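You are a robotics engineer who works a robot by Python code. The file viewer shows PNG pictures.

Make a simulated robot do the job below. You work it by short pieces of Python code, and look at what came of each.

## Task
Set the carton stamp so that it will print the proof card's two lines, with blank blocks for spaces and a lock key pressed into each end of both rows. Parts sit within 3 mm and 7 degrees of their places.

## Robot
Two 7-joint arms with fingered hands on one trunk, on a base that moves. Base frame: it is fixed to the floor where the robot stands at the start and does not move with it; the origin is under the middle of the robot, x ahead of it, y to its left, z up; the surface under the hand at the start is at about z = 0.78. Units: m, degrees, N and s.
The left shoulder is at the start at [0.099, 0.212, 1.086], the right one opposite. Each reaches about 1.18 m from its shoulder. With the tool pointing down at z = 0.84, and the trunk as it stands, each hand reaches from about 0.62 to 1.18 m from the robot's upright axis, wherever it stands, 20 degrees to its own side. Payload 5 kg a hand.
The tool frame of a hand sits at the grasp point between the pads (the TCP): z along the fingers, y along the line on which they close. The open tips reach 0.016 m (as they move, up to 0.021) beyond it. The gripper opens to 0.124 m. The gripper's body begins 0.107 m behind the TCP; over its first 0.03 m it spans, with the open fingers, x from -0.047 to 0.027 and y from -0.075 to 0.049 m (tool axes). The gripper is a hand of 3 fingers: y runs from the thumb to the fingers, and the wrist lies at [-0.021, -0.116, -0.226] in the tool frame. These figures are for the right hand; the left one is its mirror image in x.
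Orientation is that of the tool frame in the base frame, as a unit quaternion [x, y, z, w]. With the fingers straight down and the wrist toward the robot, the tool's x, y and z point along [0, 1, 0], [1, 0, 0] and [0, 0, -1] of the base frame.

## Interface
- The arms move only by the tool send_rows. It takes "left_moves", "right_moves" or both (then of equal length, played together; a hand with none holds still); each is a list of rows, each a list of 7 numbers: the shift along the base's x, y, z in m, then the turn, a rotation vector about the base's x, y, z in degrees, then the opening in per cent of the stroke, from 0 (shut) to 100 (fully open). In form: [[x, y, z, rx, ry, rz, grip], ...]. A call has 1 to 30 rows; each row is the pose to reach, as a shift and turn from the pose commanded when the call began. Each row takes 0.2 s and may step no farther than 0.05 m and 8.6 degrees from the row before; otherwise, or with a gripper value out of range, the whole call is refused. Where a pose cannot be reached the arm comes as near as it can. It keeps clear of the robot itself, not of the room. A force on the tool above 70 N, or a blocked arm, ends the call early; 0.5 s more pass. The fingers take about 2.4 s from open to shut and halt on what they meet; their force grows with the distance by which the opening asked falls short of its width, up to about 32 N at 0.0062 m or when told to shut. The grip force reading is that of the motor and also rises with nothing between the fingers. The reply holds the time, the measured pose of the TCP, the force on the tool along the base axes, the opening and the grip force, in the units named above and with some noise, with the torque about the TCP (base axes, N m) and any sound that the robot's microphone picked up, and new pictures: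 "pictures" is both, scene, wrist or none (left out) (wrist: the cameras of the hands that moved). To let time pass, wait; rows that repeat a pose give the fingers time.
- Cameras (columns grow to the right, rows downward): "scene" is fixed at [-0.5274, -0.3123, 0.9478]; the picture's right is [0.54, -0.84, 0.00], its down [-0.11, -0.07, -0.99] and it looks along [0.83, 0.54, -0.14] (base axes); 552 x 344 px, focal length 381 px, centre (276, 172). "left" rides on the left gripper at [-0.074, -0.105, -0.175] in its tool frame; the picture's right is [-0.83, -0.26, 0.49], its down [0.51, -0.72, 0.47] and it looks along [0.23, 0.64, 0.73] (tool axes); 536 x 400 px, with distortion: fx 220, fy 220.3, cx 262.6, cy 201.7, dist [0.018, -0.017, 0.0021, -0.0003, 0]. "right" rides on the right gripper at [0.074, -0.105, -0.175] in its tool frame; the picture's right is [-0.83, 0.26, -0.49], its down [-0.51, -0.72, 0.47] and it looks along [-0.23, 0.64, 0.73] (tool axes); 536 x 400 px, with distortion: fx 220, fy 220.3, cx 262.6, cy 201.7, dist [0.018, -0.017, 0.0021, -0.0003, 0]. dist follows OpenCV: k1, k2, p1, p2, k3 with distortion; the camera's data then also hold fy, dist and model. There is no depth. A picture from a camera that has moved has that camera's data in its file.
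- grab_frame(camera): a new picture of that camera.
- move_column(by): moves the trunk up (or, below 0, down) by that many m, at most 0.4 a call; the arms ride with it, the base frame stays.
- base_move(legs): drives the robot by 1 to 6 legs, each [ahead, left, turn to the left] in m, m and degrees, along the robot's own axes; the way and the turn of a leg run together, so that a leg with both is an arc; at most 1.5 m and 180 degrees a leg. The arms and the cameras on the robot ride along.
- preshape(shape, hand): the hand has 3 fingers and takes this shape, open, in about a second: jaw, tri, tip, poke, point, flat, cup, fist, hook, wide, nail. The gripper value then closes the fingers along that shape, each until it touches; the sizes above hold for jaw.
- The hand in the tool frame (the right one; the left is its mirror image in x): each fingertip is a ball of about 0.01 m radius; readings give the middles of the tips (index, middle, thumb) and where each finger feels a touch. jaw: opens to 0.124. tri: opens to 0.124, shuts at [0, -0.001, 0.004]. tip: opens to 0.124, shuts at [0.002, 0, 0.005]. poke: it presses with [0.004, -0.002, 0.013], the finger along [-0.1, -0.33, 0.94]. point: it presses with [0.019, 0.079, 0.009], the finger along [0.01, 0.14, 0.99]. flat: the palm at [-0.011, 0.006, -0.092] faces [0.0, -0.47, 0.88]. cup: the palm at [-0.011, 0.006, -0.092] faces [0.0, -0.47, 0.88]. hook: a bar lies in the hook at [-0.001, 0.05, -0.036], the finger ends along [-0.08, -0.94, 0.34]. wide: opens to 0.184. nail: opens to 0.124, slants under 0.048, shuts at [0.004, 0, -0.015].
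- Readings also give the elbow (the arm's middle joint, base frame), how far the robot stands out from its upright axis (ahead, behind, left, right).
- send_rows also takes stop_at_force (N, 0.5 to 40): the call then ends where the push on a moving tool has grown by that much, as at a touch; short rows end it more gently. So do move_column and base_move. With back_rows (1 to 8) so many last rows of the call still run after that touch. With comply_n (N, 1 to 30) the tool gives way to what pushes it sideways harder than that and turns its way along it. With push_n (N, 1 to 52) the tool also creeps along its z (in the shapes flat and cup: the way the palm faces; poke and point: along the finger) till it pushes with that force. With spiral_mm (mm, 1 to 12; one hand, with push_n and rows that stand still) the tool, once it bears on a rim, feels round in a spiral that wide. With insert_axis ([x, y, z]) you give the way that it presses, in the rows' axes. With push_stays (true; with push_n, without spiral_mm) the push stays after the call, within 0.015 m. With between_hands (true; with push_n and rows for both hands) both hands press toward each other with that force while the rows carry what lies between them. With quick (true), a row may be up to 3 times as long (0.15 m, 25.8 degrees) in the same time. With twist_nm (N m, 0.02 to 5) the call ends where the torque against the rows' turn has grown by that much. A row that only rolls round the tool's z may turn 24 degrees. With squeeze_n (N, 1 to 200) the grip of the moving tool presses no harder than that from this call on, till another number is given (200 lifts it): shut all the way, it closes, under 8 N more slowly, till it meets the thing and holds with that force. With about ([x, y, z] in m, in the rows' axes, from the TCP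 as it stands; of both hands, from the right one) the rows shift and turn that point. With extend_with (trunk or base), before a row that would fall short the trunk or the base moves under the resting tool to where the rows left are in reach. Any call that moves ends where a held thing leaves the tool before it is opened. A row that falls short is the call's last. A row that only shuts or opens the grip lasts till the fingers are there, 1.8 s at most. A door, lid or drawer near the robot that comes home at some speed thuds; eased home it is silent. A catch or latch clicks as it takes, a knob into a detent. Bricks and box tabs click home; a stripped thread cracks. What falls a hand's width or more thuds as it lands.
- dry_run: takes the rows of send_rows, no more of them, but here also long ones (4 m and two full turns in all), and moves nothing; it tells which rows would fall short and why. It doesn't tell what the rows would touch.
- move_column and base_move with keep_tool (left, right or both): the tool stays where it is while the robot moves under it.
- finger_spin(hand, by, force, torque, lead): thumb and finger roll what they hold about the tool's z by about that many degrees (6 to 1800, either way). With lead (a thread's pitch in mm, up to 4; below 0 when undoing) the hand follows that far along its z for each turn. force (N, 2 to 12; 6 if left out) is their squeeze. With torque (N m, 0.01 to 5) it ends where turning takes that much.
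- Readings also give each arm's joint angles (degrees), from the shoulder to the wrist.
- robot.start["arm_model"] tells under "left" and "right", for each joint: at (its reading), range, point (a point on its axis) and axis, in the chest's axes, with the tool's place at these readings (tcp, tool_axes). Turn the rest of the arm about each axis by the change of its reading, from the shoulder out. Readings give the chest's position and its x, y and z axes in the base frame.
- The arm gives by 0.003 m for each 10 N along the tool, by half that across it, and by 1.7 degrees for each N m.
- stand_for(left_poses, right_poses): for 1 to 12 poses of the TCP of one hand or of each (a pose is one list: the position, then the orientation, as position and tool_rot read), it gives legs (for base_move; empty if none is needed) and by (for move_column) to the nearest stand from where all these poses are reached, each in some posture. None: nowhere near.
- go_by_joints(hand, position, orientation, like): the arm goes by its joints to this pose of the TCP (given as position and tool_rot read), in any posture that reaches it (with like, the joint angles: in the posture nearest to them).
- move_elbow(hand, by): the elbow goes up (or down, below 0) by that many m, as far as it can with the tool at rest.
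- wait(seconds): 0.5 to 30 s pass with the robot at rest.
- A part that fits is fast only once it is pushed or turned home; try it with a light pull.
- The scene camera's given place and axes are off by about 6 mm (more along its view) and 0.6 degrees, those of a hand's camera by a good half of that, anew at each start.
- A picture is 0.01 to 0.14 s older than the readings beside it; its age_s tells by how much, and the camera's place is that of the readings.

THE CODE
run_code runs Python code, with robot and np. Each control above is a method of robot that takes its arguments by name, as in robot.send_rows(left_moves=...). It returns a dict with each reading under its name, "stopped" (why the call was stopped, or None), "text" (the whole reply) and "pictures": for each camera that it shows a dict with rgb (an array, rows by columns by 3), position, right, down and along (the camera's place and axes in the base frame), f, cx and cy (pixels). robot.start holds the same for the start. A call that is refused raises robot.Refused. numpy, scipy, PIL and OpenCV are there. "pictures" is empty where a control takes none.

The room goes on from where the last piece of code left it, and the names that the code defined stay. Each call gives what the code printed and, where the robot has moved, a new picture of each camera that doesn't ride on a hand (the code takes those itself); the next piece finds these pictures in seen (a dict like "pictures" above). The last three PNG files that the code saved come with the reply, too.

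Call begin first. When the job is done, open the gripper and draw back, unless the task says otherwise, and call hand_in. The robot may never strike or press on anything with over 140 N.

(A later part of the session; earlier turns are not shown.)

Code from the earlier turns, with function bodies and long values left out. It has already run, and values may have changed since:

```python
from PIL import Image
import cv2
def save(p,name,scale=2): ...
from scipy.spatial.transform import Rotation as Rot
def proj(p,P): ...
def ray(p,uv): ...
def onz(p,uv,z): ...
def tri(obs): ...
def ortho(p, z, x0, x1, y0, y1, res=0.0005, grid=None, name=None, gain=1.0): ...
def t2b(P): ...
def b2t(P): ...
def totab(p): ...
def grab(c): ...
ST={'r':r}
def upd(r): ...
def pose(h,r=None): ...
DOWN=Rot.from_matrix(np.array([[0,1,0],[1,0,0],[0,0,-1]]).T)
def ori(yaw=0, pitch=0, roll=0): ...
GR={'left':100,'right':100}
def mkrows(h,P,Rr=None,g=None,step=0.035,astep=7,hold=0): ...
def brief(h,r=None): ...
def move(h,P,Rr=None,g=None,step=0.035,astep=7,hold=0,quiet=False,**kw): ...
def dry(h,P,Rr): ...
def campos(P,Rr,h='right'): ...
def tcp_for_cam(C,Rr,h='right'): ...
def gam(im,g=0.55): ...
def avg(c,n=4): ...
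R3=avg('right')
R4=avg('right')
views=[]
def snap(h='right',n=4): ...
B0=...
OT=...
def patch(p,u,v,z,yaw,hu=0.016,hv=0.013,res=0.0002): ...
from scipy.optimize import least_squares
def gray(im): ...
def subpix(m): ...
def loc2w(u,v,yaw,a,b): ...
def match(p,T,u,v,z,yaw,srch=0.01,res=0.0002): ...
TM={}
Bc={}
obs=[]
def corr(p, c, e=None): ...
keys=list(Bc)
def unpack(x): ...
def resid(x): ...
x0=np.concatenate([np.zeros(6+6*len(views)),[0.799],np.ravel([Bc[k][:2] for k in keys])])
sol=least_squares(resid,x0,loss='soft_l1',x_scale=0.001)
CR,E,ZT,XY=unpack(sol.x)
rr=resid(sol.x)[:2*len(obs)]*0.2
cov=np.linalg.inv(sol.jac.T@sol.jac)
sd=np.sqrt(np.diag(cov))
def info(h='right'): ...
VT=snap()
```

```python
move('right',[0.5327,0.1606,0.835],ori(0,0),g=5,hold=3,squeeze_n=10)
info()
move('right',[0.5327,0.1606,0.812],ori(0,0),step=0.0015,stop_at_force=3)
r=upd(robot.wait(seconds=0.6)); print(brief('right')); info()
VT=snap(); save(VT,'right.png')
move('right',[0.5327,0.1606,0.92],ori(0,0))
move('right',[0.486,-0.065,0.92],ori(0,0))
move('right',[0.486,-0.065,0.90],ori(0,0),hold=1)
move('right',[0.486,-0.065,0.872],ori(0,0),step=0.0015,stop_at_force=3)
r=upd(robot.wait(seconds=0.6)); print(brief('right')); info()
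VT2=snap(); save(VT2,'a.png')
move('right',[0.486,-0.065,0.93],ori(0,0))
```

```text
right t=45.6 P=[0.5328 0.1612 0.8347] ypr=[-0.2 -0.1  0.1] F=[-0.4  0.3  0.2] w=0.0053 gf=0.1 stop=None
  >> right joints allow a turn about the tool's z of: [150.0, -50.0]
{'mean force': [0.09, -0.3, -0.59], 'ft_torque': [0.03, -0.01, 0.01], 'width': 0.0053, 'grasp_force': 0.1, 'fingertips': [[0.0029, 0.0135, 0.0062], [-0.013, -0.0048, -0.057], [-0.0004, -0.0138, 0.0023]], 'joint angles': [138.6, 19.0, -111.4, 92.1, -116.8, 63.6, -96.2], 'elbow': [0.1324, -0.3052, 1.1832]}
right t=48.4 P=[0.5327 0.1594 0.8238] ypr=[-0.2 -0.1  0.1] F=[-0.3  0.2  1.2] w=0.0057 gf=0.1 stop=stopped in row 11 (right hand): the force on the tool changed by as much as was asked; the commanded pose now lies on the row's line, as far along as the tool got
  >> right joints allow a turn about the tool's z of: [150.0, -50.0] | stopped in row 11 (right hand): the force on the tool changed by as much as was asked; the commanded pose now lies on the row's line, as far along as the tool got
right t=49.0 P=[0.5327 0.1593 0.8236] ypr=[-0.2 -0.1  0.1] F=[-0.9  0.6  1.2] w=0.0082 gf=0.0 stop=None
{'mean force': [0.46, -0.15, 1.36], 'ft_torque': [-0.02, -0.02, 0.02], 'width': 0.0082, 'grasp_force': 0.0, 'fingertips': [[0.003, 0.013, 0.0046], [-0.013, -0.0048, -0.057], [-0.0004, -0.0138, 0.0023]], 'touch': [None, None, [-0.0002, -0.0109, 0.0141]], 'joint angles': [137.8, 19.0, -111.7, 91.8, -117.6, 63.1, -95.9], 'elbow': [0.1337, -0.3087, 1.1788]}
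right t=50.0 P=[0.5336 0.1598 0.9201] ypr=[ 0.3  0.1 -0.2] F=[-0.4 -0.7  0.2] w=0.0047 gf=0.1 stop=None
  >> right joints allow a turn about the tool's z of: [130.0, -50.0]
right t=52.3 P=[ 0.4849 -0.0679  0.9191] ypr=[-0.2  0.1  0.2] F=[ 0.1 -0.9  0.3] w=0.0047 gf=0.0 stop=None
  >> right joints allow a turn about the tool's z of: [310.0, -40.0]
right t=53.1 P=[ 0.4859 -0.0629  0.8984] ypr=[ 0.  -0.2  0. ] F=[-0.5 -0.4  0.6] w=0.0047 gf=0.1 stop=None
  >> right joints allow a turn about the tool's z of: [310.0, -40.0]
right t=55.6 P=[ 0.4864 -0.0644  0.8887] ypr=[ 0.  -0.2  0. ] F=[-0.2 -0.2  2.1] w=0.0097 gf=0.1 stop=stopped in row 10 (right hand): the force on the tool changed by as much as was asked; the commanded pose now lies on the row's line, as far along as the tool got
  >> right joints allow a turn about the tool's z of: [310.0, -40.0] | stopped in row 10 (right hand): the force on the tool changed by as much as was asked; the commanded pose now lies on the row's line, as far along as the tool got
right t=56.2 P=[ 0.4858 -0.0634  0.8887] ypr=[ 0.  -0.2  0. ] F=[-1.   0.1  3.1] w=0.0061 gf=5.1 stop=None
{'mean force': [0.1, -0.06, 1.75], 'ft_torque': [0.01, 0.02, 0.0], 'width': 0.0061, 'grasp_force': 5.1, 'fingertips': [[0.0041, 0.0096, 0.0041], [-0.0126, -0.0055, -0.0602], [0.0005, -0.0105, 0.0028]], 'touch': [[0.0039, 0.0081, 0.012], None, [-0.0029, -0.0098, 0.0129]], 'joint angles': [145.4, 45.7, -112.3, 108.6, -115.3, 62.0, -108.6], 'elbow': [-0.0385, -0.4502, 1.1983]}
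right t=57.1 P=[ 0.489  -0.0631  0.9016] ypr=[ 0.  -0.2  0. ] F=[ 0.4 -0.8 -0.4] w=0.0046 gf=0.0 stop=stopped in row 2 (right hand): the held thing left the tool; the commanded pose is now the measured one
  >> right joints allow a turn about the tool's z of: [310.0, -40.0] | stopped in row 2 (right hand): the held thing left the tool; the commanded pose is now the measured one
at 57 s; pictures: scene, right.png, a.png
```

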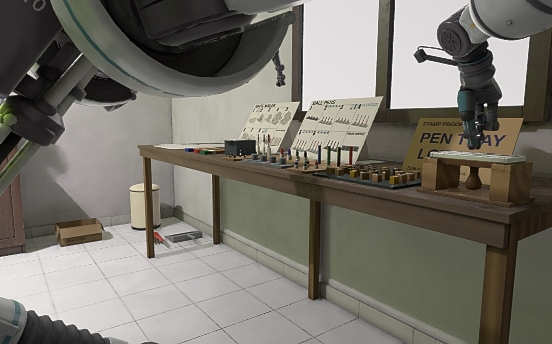

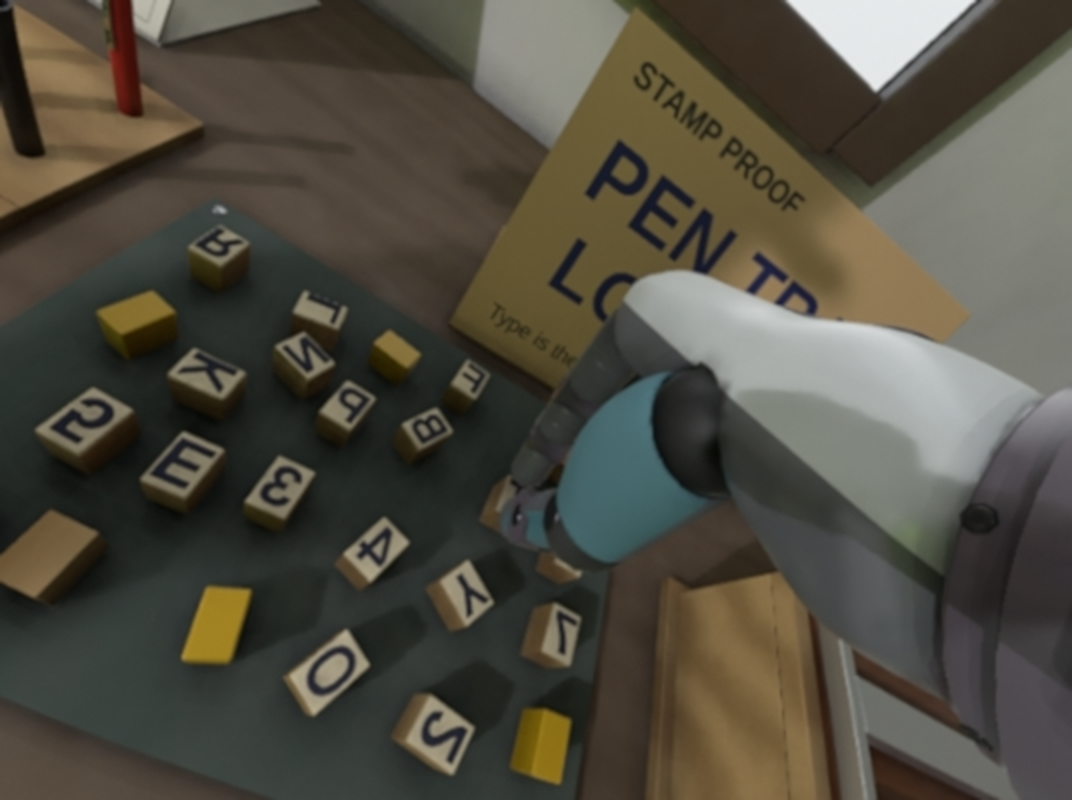

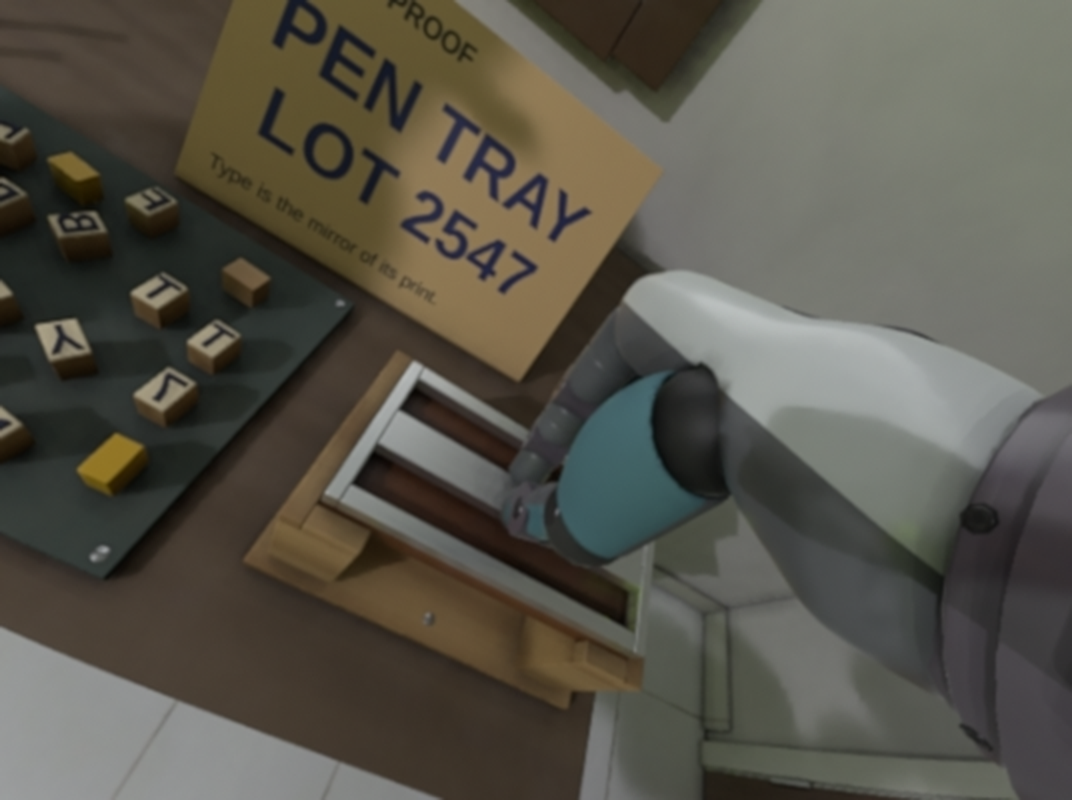

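```python
move('right',[0.486,-0.065,0.93],ori(0,0),g=30)
Ps=[]
for i in range(8):
    r=upd(robot.wait(seconds=0.5)); P,Rr=pose('right'); Ps.append([*P*1000,*(Rr*DOWN.inv()).as_euler('ZYX',degrees=True)])
print(np.round(Ps,2)); print(np.std(Ps,0))
print(ST['r']['right_joint angles'])
```

```text
right t=57.8 P=[ 0.4831 -0.0649  0.9296] ypr=[ 0.  -0.3 -0. ] F=[ 0.3  0.1 -0.5] w=0.0232 gf=0.0 stop=None
  >> right joints allow a turn about the tool's z of: [310.0, -40.0]
[[ 4.8388e+02 -6.4600e+01  9.3030e+02  5.0000e-02 -1.6000e-01  3.0000e-02]
 [ 4.8384e+02 -6.4510e+01  9.3020e+02  5.0000e-02 -1.6000e-01  3.0000e-02]
 [ 4.8388e+02 -6.4600e+01  9.3020e+02  5.0000e-02 -1.6000e-01  3.0000e-02]
 [ 4.8388e+02 -6.4600e+01  9.3020e+02  5.0000e-02 -1.6000e-01  3.0000e-02]
 [ 4.8388e+02 -6.4600e+01  9.3020e+02  5.0000e-02 -1.6000e-01  3.0000e-02]
 [ 4.8388e+02 -6.4600e+01  9.3020e+02  5.0000e-02 -1.6000e-01  3.0000e-02]
 [ 4.8388e+02 -6.4600e+01  9.3020e+02  5.0000e-02 -1.6000e-01  3.0000e-02]
 [ 4.8388e+02 -6.4600e+01  9.3020e+02  5.0000e-02 -1.6000e-01  3.0000e-02]]
[0.01131125 0.03107741 0.03307189 0.         0.         0.        ]
[148.6, 46.1, -111.0, 108.5, -111.3, 64.0, -111.1]
at 62 s; pictures: scene
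```

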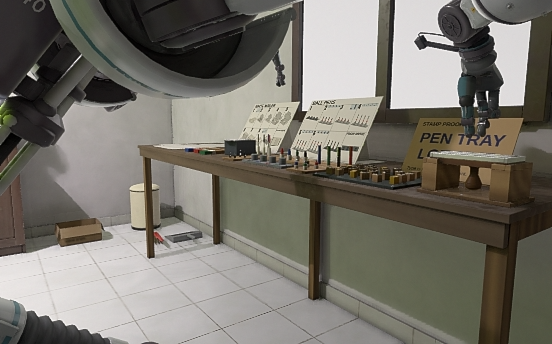

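```python
def checkreach(h,P,Rr):
    rows=mkrows(h,P,Rr)
    t=robot.dry_run(**{h+'_moves':rows})['text']
    return t.startswith('every row'),t
def move(h,P,Rr=None,g=None,step=0.035,astep=7,hold=0,quiet=False,**kw):
    rows=mkrows(h,P,Rr,g,step,astep,hold)
    if len(rows)>30: raise Exception('too many rows %d'%len(rows))
    r=upd(robot.send_rows(**{h+'_moves':rows},**kw))
    GR[h]=rows[-1][6]
    if not quiet: print(brief(h))
    extra=[l for l in r['text'].split('\n') if l.strip() and not any(l.startswith(s) for s in ['time_s','left_','right_','trunk travel','robot x','stands out','chest ','right joints allow','left joints allow','stopped in row'])]
    if extra: print('  >>',' | '.join(extra))
    return r
def brief(h,r=None):
    r=r or ST['r']; P,Rr=pose(h,r)
    e=(Rr*DOWN.inv()).as_euler('ZYX',degrees=True)
    F=r.get(h+'_mean force',r[h+'_force'])
    return f"{h[0]} t={r['time_s']} P={np.round(P*1000,1)} ypr={np.round(e,1)} F={np.round(b2t(F),1)} w={r[h+'_width']} gf={r[h+'_grasp_force']}"+(f" STOP {r['stopped'][:75]}" if r['stopped'] else '')
def settle(t=0.5): return upd(robot.wait(seconds=t))
def goto(h,P,Rr,g=None,tol=0.0004,atol=0.25,n=3,quiet=False,**kw):
    ok,t=checkreach(h,P,Rr)
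    if not ok: raise Exception(t)
    move(h,P,Rr,g,quiet=True,**kw); 
    if ST['r']['stopped']: print(brief(h)); raise Exception('stopped')
    settle()
    for i in range(n):
        P0,R0_=pose(h)
        if np.linalg.norm(P0-P)<tol and np.degrees((Rr*R0_.inv()).magnitude())<atol: break
        move(h,P,Rr,quiet=True); settle()
    if not quiet: print(brief(h))
sv=[]
for (P,y,pt) in [([0.50,-0.165,0.915],0,0),([0.49,-0.16,0.925],0,25),([0.58,-0.10,0.915],30,0),([0.40,-0.13,0.92],-45,0),([0.39,-0.04,0.92],-90,0),([0.42,0.01,0.92],-135,0),([0.47,0.035,0.92],-180,0)]:
    try:
        goto('right',P,ori(y,pt),n=0); sv.append(snap()); print(ST['r']['right_joint angles'])
    except Exception as e: print(e); break
ims=[ortho(corr(v,CR),0.876,0.42,0.56,-0.18,0.05,0.0004,gain=1.2) for v in sv]
while len(ims)<8: ims.append(ims[0]*0)
Image.fromarray(np.vstack([np.hstack(ims[i*2:i*2+2]) for i in range(4)])).save('a.png')
save(sv[-1],'right.png')
```

```text
r t=63.9 P=[ 499.1 -164.   916.2] ypr=[ 0.  -0.2  0. ] F=[-0.3  0.2  0.1] w=0.0375 gf=0.1
[147.5, 54.4, -112.0, 105.7, -110.3, 59.8, -121.9]
r t=65.6 P=[ 491.  -161.2  925.8] ypr=[ 0.1 25.4  0.2] F=[0.2 0.3 0.1] w=0.0375 gf=0.1
[145.8, 44.9, -110.1, 87.1, -83.0, 76.2, -140.0]
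r t=68.3 P=[ 580.  -100.8  913.8] ypr=[29.8  0.1  0.1] F=[-0.1 -0.  -0.2] w=0.0375 gf=0.1
[138.2, 44.9, -103.5, 86.4, -88.8, 49.7, -166.8]
r t=71.5 P=[ 399.7 -128.1  920.7] ypr=[-45.   -0.4  -0.2] F=[-0.2 -0.2  0. ] w=0.0375 gf=0.1
[147.3, 47.5, -110.2, 118.4, -113.2, 95.0, -66.4]
r t=73.9 P=[390.9 -38.9 920.7] ypr=[-90.    0.2   0.2] F=[ 0.5  0.3 -0.4] w=0.0375 gf=0.1
[150.2, 27.1, -114.9, 103.6, -84.6, 107.3, -21.4]
r t=76.4 P=[420.6   7.7 918.5] ypr=[-134.7    0.    -0.2] F=[-0.  -0.   0.2] w=0.0375 gf=0.2
[146.9, 17.1, -117.1, 80.9, -59.4, 110.7, 10.1]
r t=79.3 P=[468.7  35.5 920.6] ypr=[179.6   0.2  -0. ] F=[-0.2 -0.2  0. ] w=0.0375 gf=0.1
[142.5, 13.5, -117.9, 60.6, -39.6, 106.8, 41.5]
at 79 s; pictures: scene, a.png, right.png
```

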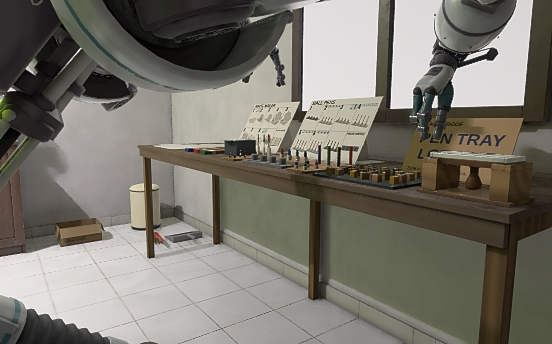

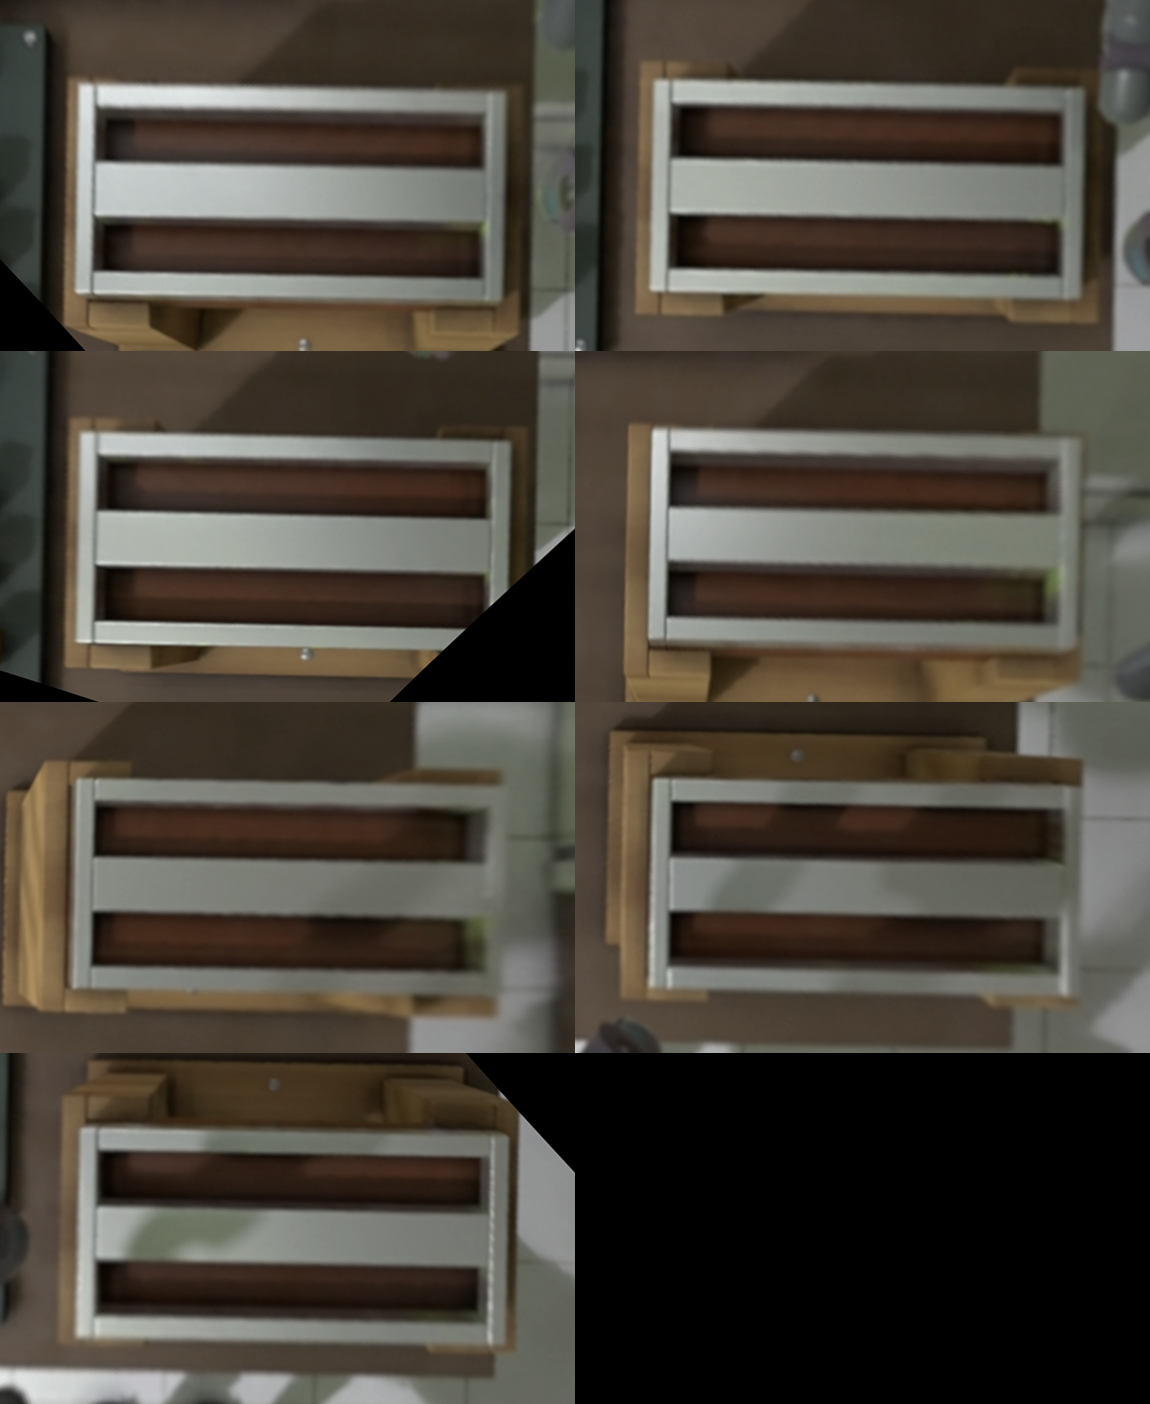

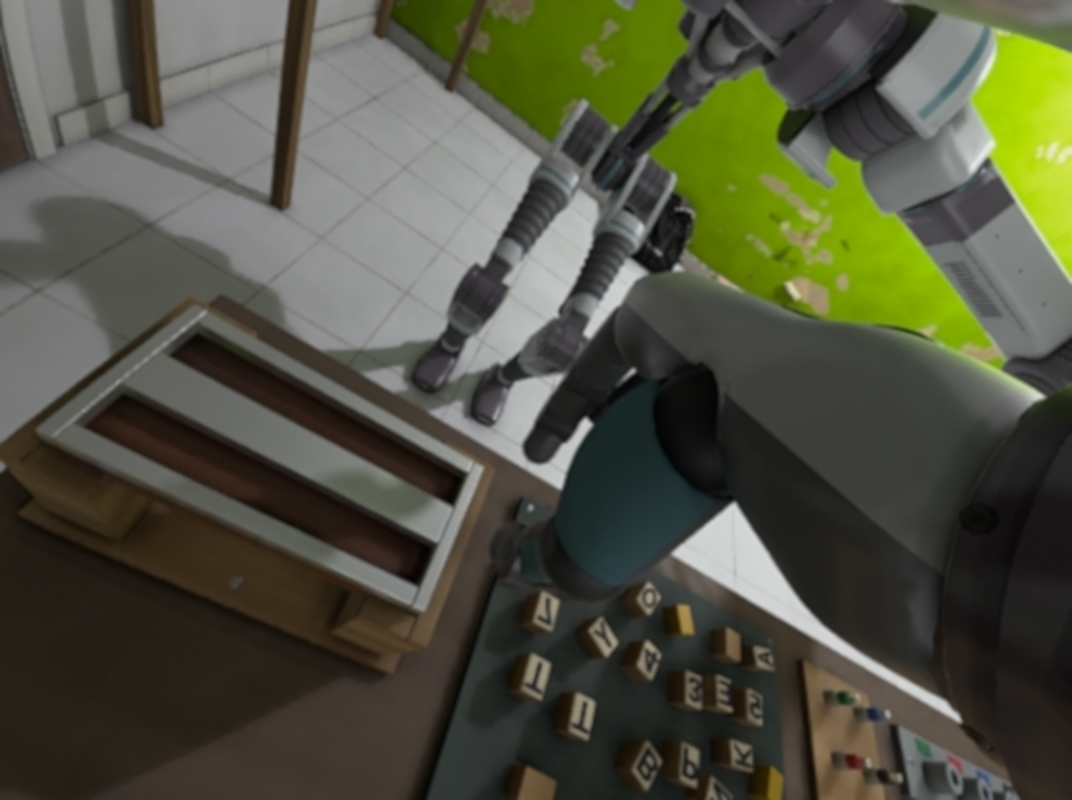

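```python
from scipy.ndimage import gaussian_filter1d
allv=views+[R3,R4]+sv+[VT,VT2]
SU,SV,SY=0.4845,-0.0665,-1.2
def edge_obs(p,vi,CRx,su,sv_,sy,z=0.876,a=0.011,b=0.0333,c=0.043,l2=0.086):
    q=corr(p,CRx); out=[]
    cu,cv=loc2w(0,0,-sy,q['position'][0]-su,q['position'][1]-sv_)
    # (name, sign, offset, direction of top->outside)
    for nm,sg,off,dr in [('a',1,a,1),('a',-1,a,-1),('b',1,b,-1),('b',-1,b,1),('c',1,c,1),('c',-1,c,-1)]:
        if (cu-sg*off)*dr>0: continue
        for t in np.arange(-0.06,0.061,0.02):
            u,v=loc2w(su,sv_,sy,sg*off,t)
            px=proj(q,[u,v,z])
            if not(10<px[0]<(235 if px[1]>200 else 255) and 10<px[1]<390): continue
            im=gray(patch(q,u,v,z,sy,0.005,0.008,0.0001)).mean(1)
            g=gaussian_filter1d(im,3,order=1)*dr
            j=np.argmax(g[10:-10])+10
            if g[j]<1.0: continue
            w=np.clip(g-0.5*g[j],0,None); jj=(w*np.arange(len(g))).sum()/w.sum()
            uu,vv=loc2w(u,v,sy,0.005-jj*0.0001,0)
            out.append((vi,nm,sg,proj(q,[uu,vv,z])))
    for sg in (1,-1):
        if (cv-sg*l2)*sg>0 : continue
        for t in np.arange(-0.03,0.031,0.02):
            u,v=loc2w(su,sv_,sy,t,sg*l2)
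            px=proj(q,[u,v,z])
            if not(10<px[0]<(240 if px[1]>200 else 255) and 10<px[1]<390): continue
            im=gray(patch(q,u,v,z,sy+90,0.005,0.008,0.0001)).mean(1)
            g=gaussian_filter1d(im,3,order=1)*sg
            j=np.argmax(g[10:-10])+10
            if g[j]<0.6: continue
            w=np.clip(g-0.5*g[j],0,None); w[:max(0,j-12)]=0; w[j+12:]=0; jj=(w*np.arange(len(g))).sum()/w.sum()
            uu,vv=loc2w(u,v,sy+90,0.005-jj*0.0001,0)
            out.append((vi,'l',sg,proj(q,[uu,vv,z])))
    return out
eobs=[];obs=[]
Bc2={k:(*XY[i],Bc[k][2]) for i,k in enumerate(keys)}
for vi,p in enumerate(allv):
    if vi>=len(views) and vi!=len(allv)-2: eobs+=edge_obs(p,vi,CR,SU,SV,SY)
    q=corr(p,CR)
    for k,(u,v,y) in Bc2.items():
        px=proj(q,[u,v,ZT])
        if not(15<px[0]<520 and 15<px[1]<385): continue
        uu,vv,s=match(q,TM[k],u,v,ZT,y,0.004)
        if s>0.8: obs.append((vi,k,proj(q,[uu,vv,ZT]),s))
print(len(obs),len(eobs),np.bincount([o[0] for o in obs]),np.bincount([o[0] for o in eobs]))
nv=len(allv)
def unpack(x): return x[:6],x[6:6+6*nv].reshape(nv,6),x[6+6*nv],x[7+6*nv:7+6*nv+9],x[16+6*nv:].reshape(-1,2)
ov=np.array([o[0] for o in obs]); ok_=np.array([keys.index(o[1]) for o in obs]); ouv=np.array([o[2] for o in obs])
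ev=np.array([o[0] for o in eobs]); euv=np.array([o[3] for o in eobs]); en=np.array(['abcl'.index(o[1]) for o in eobs]); es=np.array([o[2] for o in eobs])
def resid(x,sp=0.0002,sr=0.0008):
    c,E,z,S,XY=unpack(x)
    r1=np.zeros((len(obs),2)); r2=np.zeros(len(eobs))
    for i,p in enumerate(allv):
        q=corr(p,c,E[i]); m=ov==i
        if m.any(): r1[m]=proj(q,np.c_[XY[ok_[m]],np.full(m.sum(),z)])-ouv[m]
        m=ev==i
        if m.any():
            P=onz(q,euv[m],np.where(en[m]==3,S[8],S[3]))
            a,b=loc2w(0,0,-np.degrees(S[2]),P[:,0]-S[0],P[:,1]-S[1])
            r2[m]=np.where(en[m]==3,b,a)-es[m]*S[4:8][en[m]]
    return np.concatenate([r1.ravel()/0.2,r2/0.0002,c[:3]/0.004,c[3:]/0.008,(E[:,:3]/sp).ravel(),(E[:,3:]/sr).ravel(),[(S[8]-S[3])/0.003]])
x0=np.concatenate([CR,np.zeros(6*nv),[ZT],[SU,SV,np.radians(SY),0.876,0.011,0.0333,0.043,0.086,0.877],XY.ravel()])
sol=least_squares(resid,x0,loss='soft_l1',x_scale=0.001)
CR2,E,ZT2,S,XY2=unpack(sol.x)
print('mount',np.round(CR2[:3]*1000,2),np.round(np.degrees(CR2[3:]),3),'ztop',ZT2,'S',np.round(S*1000,2),np.degrees(S[2]))
print(np.round(np.c_[E[:,:3]*1000,np.degrees(E[:,3:])],2))
rr=resid(sol.x); print('rms px',(rr[:2*len(obs)]*0.2).std(),'mm',(rr[2*len(obs):2*len(obs)+len(eobs)]*0.2).std())
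cov=np.linalg.inv(sol.jac.T@sol.jac); sd=np.sqrt(np.diag(cov)); print(sd[:6],sd[6+6*nv:][:12])
print(np.round((XY2-XY)*1000,2).mean(0))
```

```text
236 222 [17 15 11 16 16 17 18 16 17 17 16  4 11  0  4 12  0  0  0  8 15  6] [ 0  0  0  0  0  0  0  0  0  0  0 25  5 28 26 34 28 17 21 29  0  9]
mount [-1.67  1.29 -4.01] [-0.275  0.129  0.362] ztop 0.8075681107022431 S [485.11 -66.49 -20.62 873.43  10.87  33.34  42.31  86.57 872.46] -1.1813092332236548
[[ 0.07  0.36  0.17  0.24 -0.01 -0.01]
 [ 0.23  0.16  0.76  0.05 -0.06 -0.06]
 [-0.23 -0.53 -0.1  -0.05  0.05 -0.05]
 [-0.16  0.07  0.    0.01  0.02 -0.02]
 [-0.63  0.84 -0.48  0.09  0.04  0.02]
 [-0.01  0.11 -0.13  0.02  0.03  0.03]
 [ 0.11 -0.14  0.   -0.04 -0.02 -0.01]
 [-0.18  0.06  0.05  0.01  0.05  0.01]
 [ 0.14 -0.01 -0.18  0.03 -0.02  0.01]
 [ 0.05 -0.03  0.26 -0.02 -0.   -0.  ]
 [ 0.31 -0.16  0.22 -0.08 -0.03  0.  ]
 [-0.07 -0.3   0.02 -0.03 -0.   -0.02]
 [ 0.2  -0.45  0.03 -0.03 -0.11  0.  ]
 [ 0.14 -0.26  0.49 -0.02 -0.05 -0.04]
 [ 0.26  0.21 -0.52  0.04 -0.04  0.01]
 [ 0.34  0.21 -0.43 -0.02 -0.03  0.07]
 [-1.21  0.38  0.29  0.02  0.03 -0.01]
 [-0.33  0.   -0.08  0.01  0.05 -0.12]
 [ 0.05 -0.29  0.14 -0.23  0.    0.17]
 [-0.22  0.12 -0.06  0.06  0.04 -0.01]
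 [-0.08 -0.09 -0.41 -0.03  0.05  0.02]
 [-0.01 -0.07 -0.01 -0.04 -0.    0.01]]
rms px 0.065485152118288 mm 0.3041828283003077
[0.00026857 0.00025726 0.00042278 0.00069373 0.00065429 0.00061712] [4.68728278e-04 1.59773755e-04 1.85457415e-04 8.36657525e-04
 5.06031833e-04 4.74514940e-05 7.00817904e-05 7.27542789e-05
 1.85997012e-04 6.64660070e-04 2.09772076e-04 2.10961180e-04]
[-0.19666667  0.04944444]
at 79 s; pictures: none, as the robot has not moved
```

```python
CR=CR2; ZT=ZT2; XY=XY2
SU,SV,SY,SZ=S[0],S[1],np.degrees(S[2]),S[3]
cams=[corr(p,CR,E[i]) for i,p in enumerate(allv)]
def u8(im,g=0.7,gain=1.0): return (255*np.clip(im*gain/255,0,1)**g).astype(np.uint8)
rows=[]
for sg in (1,-1):
    t=[]
    for vi in [11,12,13,14,15,16,17,18,19]:
        u,v=loc2w(SU,SV,SY,0,sg*0.078)
        im=u8(patch(cams[vi],u,v,SZ,SY,0.046,0.0135,0.0002)).copy()
        im[:12,67]=[255,0,0]; im[-12:,67]=[255,0,0]
        t.append(im)
    rows.append(np.hstack(t))
Image.fromarray(np.vstack(rows)).save('a.png')
for vi in [11,12,13,14,15,16,17,18,19]: print(vi,np.round(cams[vi]['position'],3))
# raw zoom on keys
def crop(p,P,hw=22,sc=6):
    c=proj(p,P); M=np.array([[1/sc,0,c[0]-hw],[0,1/sc,c[1]-hw]])
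    return cv2.warpAffine(np.asarray(p['rgb']).astype(np.float32),M,(2*hw*sc,2*hw*sc),flags=cv2.INTER_CUBIC|cv2.WARP_INVERSE_MAP)
t=[u8(crop(cams[vi],[u,v,0.798])) for vi,(u,v) in [(20,(0.44,0.117)),(20,(0.526,0.345)),(20,(0.578,0.253)),(10,(0.44,0.117)),(10,(0.526,0.345)),(9,(0.44,0.117)),(21,(0.44,0.117)),(20,(0.44,0.304))]]
Image.fromarray(np.vstack([np.hstack(t[:4]),np.hstack(t[4:])])).save('b.png')
```

```text
11 [ 0.469 -0.083  1.123]
12 [0.467 0.021 1.114]
13 [ 0.389 -0.09   1.092]
14 [ 0.468 -0.086  1.131]
15 [ 0.448 -0.089  1.091]
16 [0.375 0.003 1.096]
17 [0.465 0.07  1.097]
18 [0.55  0.032 1.095]
19 [ 0.578 -0.04   1.096]
at 79 s; pictures: a.png, b.png
```

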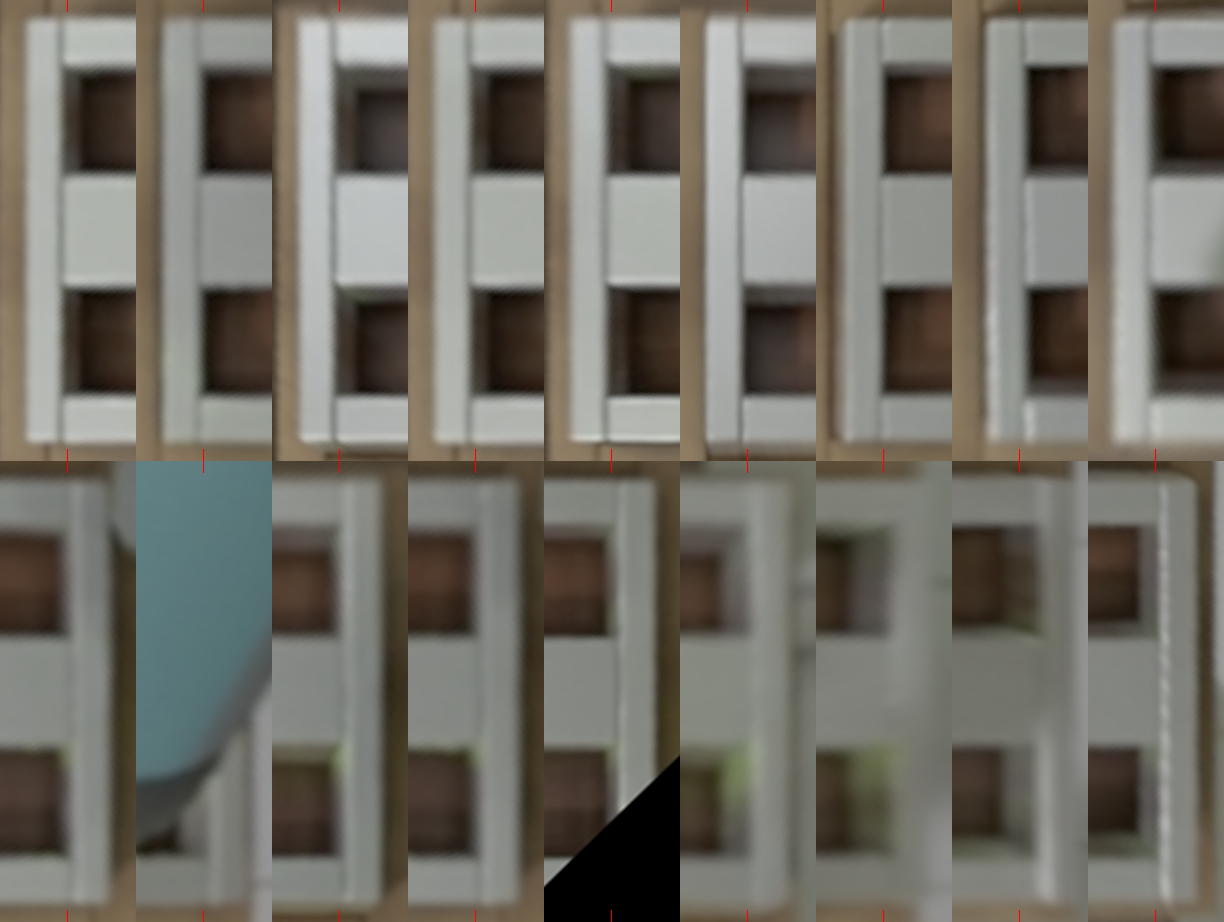

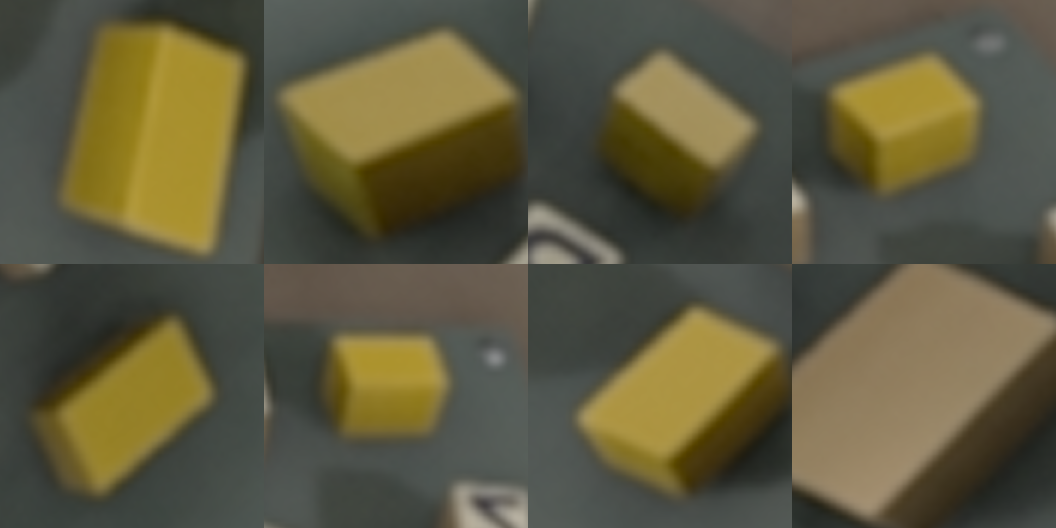

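```python
def box_edges(q,u,v,yaw,z,hl,hw,srch=0.0025,thr=1.2,chan=None,both=False):
    out=[]
    if not(20<proj(q,[u,v,z])[0]<516 and 20<proj(q,[u,v,z])[1]<380): return out
    cu,cv=loc2w(0,0,-yaw,q['position'][0]-u,q['position'][1]-v)
    for ax,sg in [(0,1),(0,-1),(1,1),(1,-1)]:
        off=(hl,hw)[ax]; oth=(hw,hl)[ax]
        if ((cu,cv)[ax]-sg*off)*sg>0.01 and not both: continue
        for t in np.linspace(-oth+0.004,oth-0.004,3):
            uu,vv=loc2w(u,v,yaw,*((sg*off,t) if ax==0 else (t,sg*off)))
            ya=yaw+90*ax+(0 if sg>0 else 180)
            im=patch(q,uu,vv,z,ya,srch+0.001,0.0015,0.0001)
            im=im[...,0].mean(1)
            g=gaussian_filter1d(im,2,order=1,mode='nearest')
            j=np.argmax(g[10:-10])+10
            if g[j]<thr or j in(10,len(g)-11): continue
            w=np.clip(g-0.5*g[j],0,None); w[:max(0,j-12)]=0; w[j+12:]=0; jj=(w*np.arange(len(g))).sum()/w.sum()
            a,b=loc2w(uu,vv,ya,srch+0.001-jj*0.0001,0)
            out.append((ax,sg,proj(q,[a,b,z])))
    return out
def fit_box(cs,u,v,yaw,z,hl,hw,fixz=False,fixsz=False,its=3,srch=0.003):
    x=np.array([u,v,np.radians(yaw),z,hl,hw]); xi=x.copy()
    for it in range(its):
        O=[(q,box_edges(q,x[0],x[1],np.degrees(x[2]),x[3],x[4],x[5],srch if it==0 else 0.0015)) for q in cs]
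        O=[(q.copy(),np.array([o[0] for o in e]),np.array([o[1] for o in e]),ray(q,np.array([o[2] for o in e]))) for q,e in O if len(e)]
        def f(x):
            r=[]
            for q,ax,sg,rs in O:
                P=q['position']+rs*((x[3]-q['position'][2])/rs[:,2])[:,None]
                a,b=loc2w(0,0,-np.degrees(x[2]),P[:,0]-x[0],P[:,1]-x[1])
                r.append((np.where(ax==0,a,b)-sg*np.where(ax==0,x[4],x[5]))/0.0002)
            r.append([(x[3]-xi[3])/(1e-5 if fixz else 0.01),(x[4]-xi[4])/(1e-5 if fixsz else 0.003),(x[5]-xi[5])/(1e-5 if fixsz else 0.003),(x[0]-xi[0])/0.01,(x[1]-xi[1])/0.01,(x[2]-xi[2])/0.2])
            return np.concatenate(r)
        s=least_squares(f,x,loss='cauchy',x_scale=[1e-3,1e-3,.02,1e-3,1e-3,1e-3]); x=s.x
    return np.array([x[0],x[1],np.degrees(x[2]),x[3],x[4],x[5]]),len(s.fun)-6,np.median(np.abs(s.fun))*0.2
BL={}
mc=cams[:11]+[cams[12],cams[19],cams[20],cams[21]]
for i,k in enumerate(keys):
    x,n,m=fit_box(mc,*XY[i],Bc[k][2],ZT,0.011,0.008); BL[k]=x
    print(k,np.round(x*[1000,1000,1,1000,2000,2000],1),n,round(m,2))
for k,(u,v,y) in OT.items():
    x,n,m=fit_box(mc,u-0.004,v,y,ZT-0.002,0.011,0.008 if k[0]=='b' else 0.007,its=4); BL[k]=x
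    print(k,np.round(x*[1000,1000,1,1000,2000,2000],1),n,round(m,2))
```

```text
R [578.9 345.8 180.6 807.5  22.   16.2] 48 0.07
L [575.7 292.  102.9 807.2  22.   16.3] 81 0.08
F [586.9 208.   -5.4 807.7  22.1  16.3] 75 0.11
N [547.7 283.3  70.5 806.8  22.3  16.8] 91 0.09
P [535.1 254.7  -4.2 807.1  22.2  16.5] 84 0.06
B [544.5 217.  -31.1 807.3  22.1  16.4] 90 0.1
T1 [532.5 160.9  -3.5 807.3  22.2  16.3] 80 0.09
T2 [522.  121.6  -4.6 807.   22.4  16.4] 81 0.09
K [517.  307.4 -87.2 806.9  22.1  16.5] 87 0.06
5 [480.2 324.8 175.8 806.7  22.2  16.1] 91 0.07
E [480.6 290.6 181.5 806.7  22.4  16.6] 94 0.07
3 [4.882e+02 2.578e+02 5.000e-01 8.067e+02 2.220e+01 1.620e+01] 84 0.05
4 [482.2 212.7 -20.7 807.2  22.   16. ] 87 0.07
Y [ 481.2  169.3 -124.   807.4   21.9   16. ] 96 0.1
7 [482.2 118.9  -4.3 807.   22.4  16.4] 85 0.1
A [438.5 340.9 -80.2 806.8  22.   16.2] 55 0.08
O [438.4 208.2 -30.  807.3  21.9  16. ] 83 0.12
2 [432.3 161.3  77.4 807.2  22.3  16.1] 94 0.13
b1 [439.7 304.6  -3.  805.4  22.4  16.3] 84 0.06
b2 [575.6 138.6  84.7 805.6  22.6  16.1] 53 0.07
k1 [579.5 250.6  80.  805.7  22.3  14.5] 82 0.08
k2 [527.4 344.4 -17.  805.5  22.4  14.2] 72 0.07
k3 [439.4 249.1  17.4 805.3  22.4  14.3] 98 0.05
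k4 [441.2 117.   -2.  804.7  22.6  14. ] 43 0.14
at 79 s; pictures: none, as the robot has not moved
```

```python
def draw_box(q,x,h,hw=24,sc=8,col=(255,0,0),img=None):
    P0=[x[0],x[1],x[3]-h/2]; im=u8(crop(q,P0,hw,sc)).copy(); c=proj(q,P0)
    pts=[]
    for dz in (0,-h):
        for a,b in [(1,1),(1,-1),(-1,-1),(-1,1)]:
            pts.append((proj(q,[*loc2w(x[0],x[1],x[2],a*x[4],b*x[5]),x[3]+dz])-c+hw)*sc)
    for p_ in pts: cv2.circle(im,tuple(np.round(p_).astype(int)),2,col,-1)
    return im
t=[draw_box(cams[vi],BL[k],h) for vi,k,h in [(20,'5',0.02),(20,'k4',0.018),(20,'7',0.02),(10,'T2',0.02),(10,'7',0.02),(21,'T2',0.02)]]
Image.fromarray(np.vstack([np.hstack(t[:3]),np.hstack(t[3:])])).save('a.png')
goto('right',[0.47,0.10,0.93],ori(-90,0),n=0)
goto('right',[0.52,0.16,0.88],ori(0,0),g=25,n=0); info()
```

```text
r t=82.9 P=[471.2  99.8 930. ] ypr=[-89.7  -0.2  -0.2] F=[-0.2 -0.2  0. ] w=0.0375 gf=0.1
r t=86.3 P=[519.6 159.7 880.7] ypr=[-0.1 -0.2  0.1] F=[ 0.1  0.  -0.3] w=0.0331 gf=0.2
{'mean force': [0.05, -0.01, -0.31], 'ft_torque': [-0.03, 0.0, -0.02], 'width': 0.0331, 'grasp_force': 0.2, 'fingertips': [[0.0009, 0.025, 0.0048], [-0.0129, -0.0045, -0.0569], [0.0, -0.0279, 0.0037]], 'joint angles': [144.3, 19.0, -113.7, 94.5, -112.3, 62.9, -95.4], 'elbow': [0.1201, -0.3005, 1.2284]}
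at 86 s; pictures: scene, a.png
```

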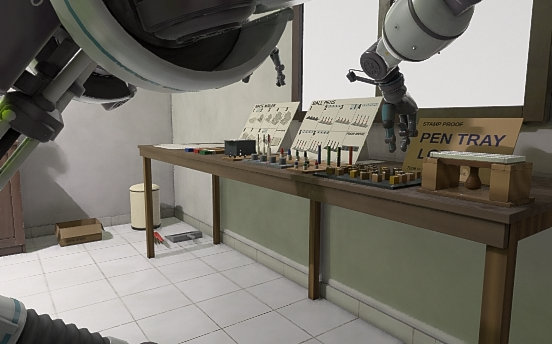

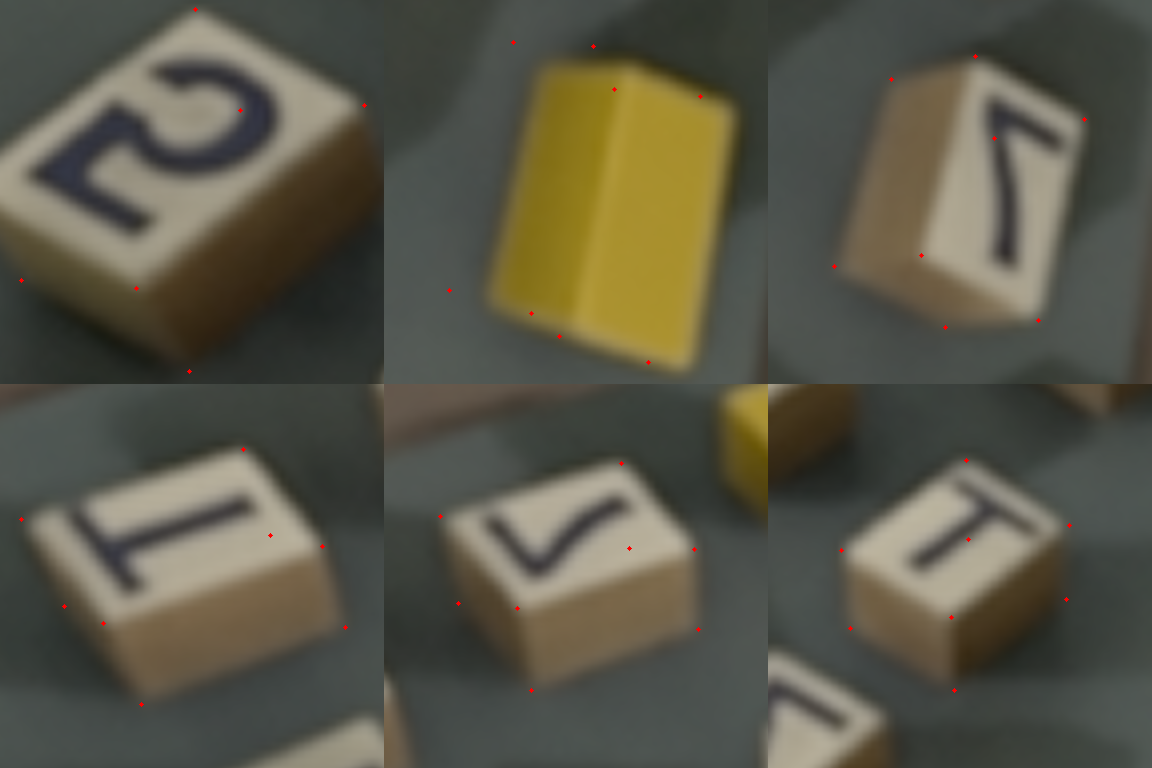

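```python
x,n,m=fit_box(mc,0.4415,0.1148,-2,0.8054,0.0112,0.0071,its=4,fixz=True); print(np.round(x*[1000,1000,1,1000,2000,2000],1),n,m); BL['k4']=x
def csnap(h='right'): return corr(snap(h,3),CR if h=='right' else CL)
q=csnap()
x,n,m=fit_box([q],*BL['T1'],fixz=True,fixsz=True); print(np.round(x*[1000,1000,1,1000,2000,2000],1),n,m)
b=BL['T1']
goto('right',[b[0]+0.001,b[1]-0.001,0.83],ori(b[2],0))
move('right',[b[0]+0.001,b[1]-0.001,0.808],ori(b[2],0),step=0.004,stop_at_force=4); settle(); print(brief('right')); info()
q1=csnap()
t=[u8(crop(q1,[b[0],b[1],0.80],40,6))]
Image.fromarray(np.hstack(t)).save('a.png')
```

```text
[ 4.411e+02  1.131e+02 -4.000e-01  8.054e+02  2.240e+01  1.470e+01] 74 0.09438988982239574
[533.1 160.4  -4.6 807.3  22.2  16.3] 6 0.011105554098260265
r t=90.9 P=[533.3 159.9 829.5] ypr=[-3.4  0.4  0.1] F=[-0.5 -0.2  0.1] w=0.0331 gf=0.1
r t=92.6 P=[533.9 160.2 807.6] ypr=[-3.4 -0.1 -0.2] F=[-0.6  0.5  0.2] w=0.0331 gf=0.1
r t=93.1 P=[533.8 160.3 807.7] ypr=[-3.4 -0.  -0.2] F=[-0.1  0.2  0.5] w=0.0331 gf=0.0
{'mean force': [-0.07, 0.2, 0.55], 'ft_torque': [-0.03, 0.0, 0.01], 'width': 0.0331, 'grasp_force': 0.0, 'fingertips': [[0.0009, 0.025, 0.0048], [-0.0129, -0.0045, -0.0569], [0.0, -0.0279, 0.0037]], 'joint angles': [139.2, 16.6, -116.5, 91.0, -116.9, 61.8, -90.4], 'elbow': [0.14, -0.29, 1.1922]}
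at 93 s; pictures: scene, a.png
```

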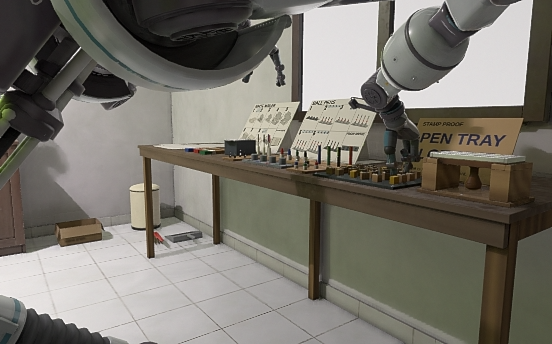

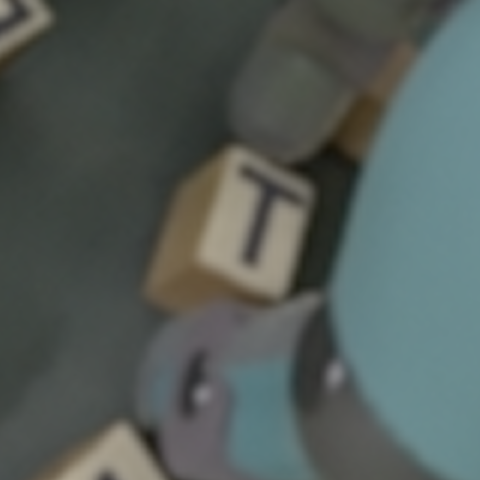

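```python
def grip(g,h='right',n=1,**kw):
    r=upd(robot.send_rows(**{h+'_moves':[[0,0,0,0,0,0,g]]*n},**kw)); GR[h]=g; return r
grip(0,n=3,squeeze_n=8); settle(); print(brief('right')); info()
q2=csnap()
P,Rr=pose('right')
move('right',P+[0,0,0.03],None,step=0.008); settle(); print(brief('right')); info()
q3=csnap()
P3,_=pose('right')
t=[u8(crop(q1,[b[0],b[1],0.80],32,6)),u8(crop(q2,[b[0],b[1],0.80],32,6)),u8(crop(q3,np.array([b[0],b[1],0.80])+P3-P,32,6))]
Image.fromarray(np.hstack(t)).save('a.png')
```

```text
r t=95.5 P=[533.8 160.2 807.6] ypr=[-3.4 -0.  -0.2] F=[ 0.3  0.1 -0.2] w=0.0202 gf=8.2
{'mean force': [0.29, -0.03, -0.22], 'ft_torque': [0.0, -0.01, 0.03], 'width': 0.0202, 'grasp_force': 8.2, 'fingertips': [[0.0014, 0.0188, 0.0052], [-0.0131, -0.0035, -0.0701], [-0.0005, -0.0189, 0.0031]], 'touch': [[0.0023, 0.0112, 0.0049], None, [0.0, -0.0114, 0.003]], 'joint angles': [139.2, 16.6, -116.5, 91.0, -116.9, 61.8, -90.4], 'elbow': [0.14, -0.29, 1.1922]}
r t=96.8 P=[533.9 159.4 839.2] ypr=[-3.4  0.  -0.3] F=[ 0.1 -0.3 -0.5] w=0.0202 gf=8.3
r t=97.3 P=[533.8 159.5 839. ] ypr=[-3.4 -0.  -0.2] F=[-0.1  0.1  0. ] w=0.0202 gf=7.9
{'mean force': [-0.1, 0.16, 0.03], 'ft_torque': [-0.01, -0.01, -0.01], 'width': 0.0202, 'grasp_force': 7.9, 'fingertips': [[0.0014, 0.0188, 0.0052], [-0.0131, -0.0035, -0.0701], [-0.0005, -0.0189, 0.0031]], 'touch': [[0.001, 0.0117, 0.0054], None, [-0.0002, -0.0111, 0.0032]], 'joint angles': [142.4, 16.8, -116.3, 91.6, -113.7, 62.3, -91.8], 'elbow': [0.1376, -0.2886, 1.2111]}
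at 97 s; pictures: scene, a.png
```

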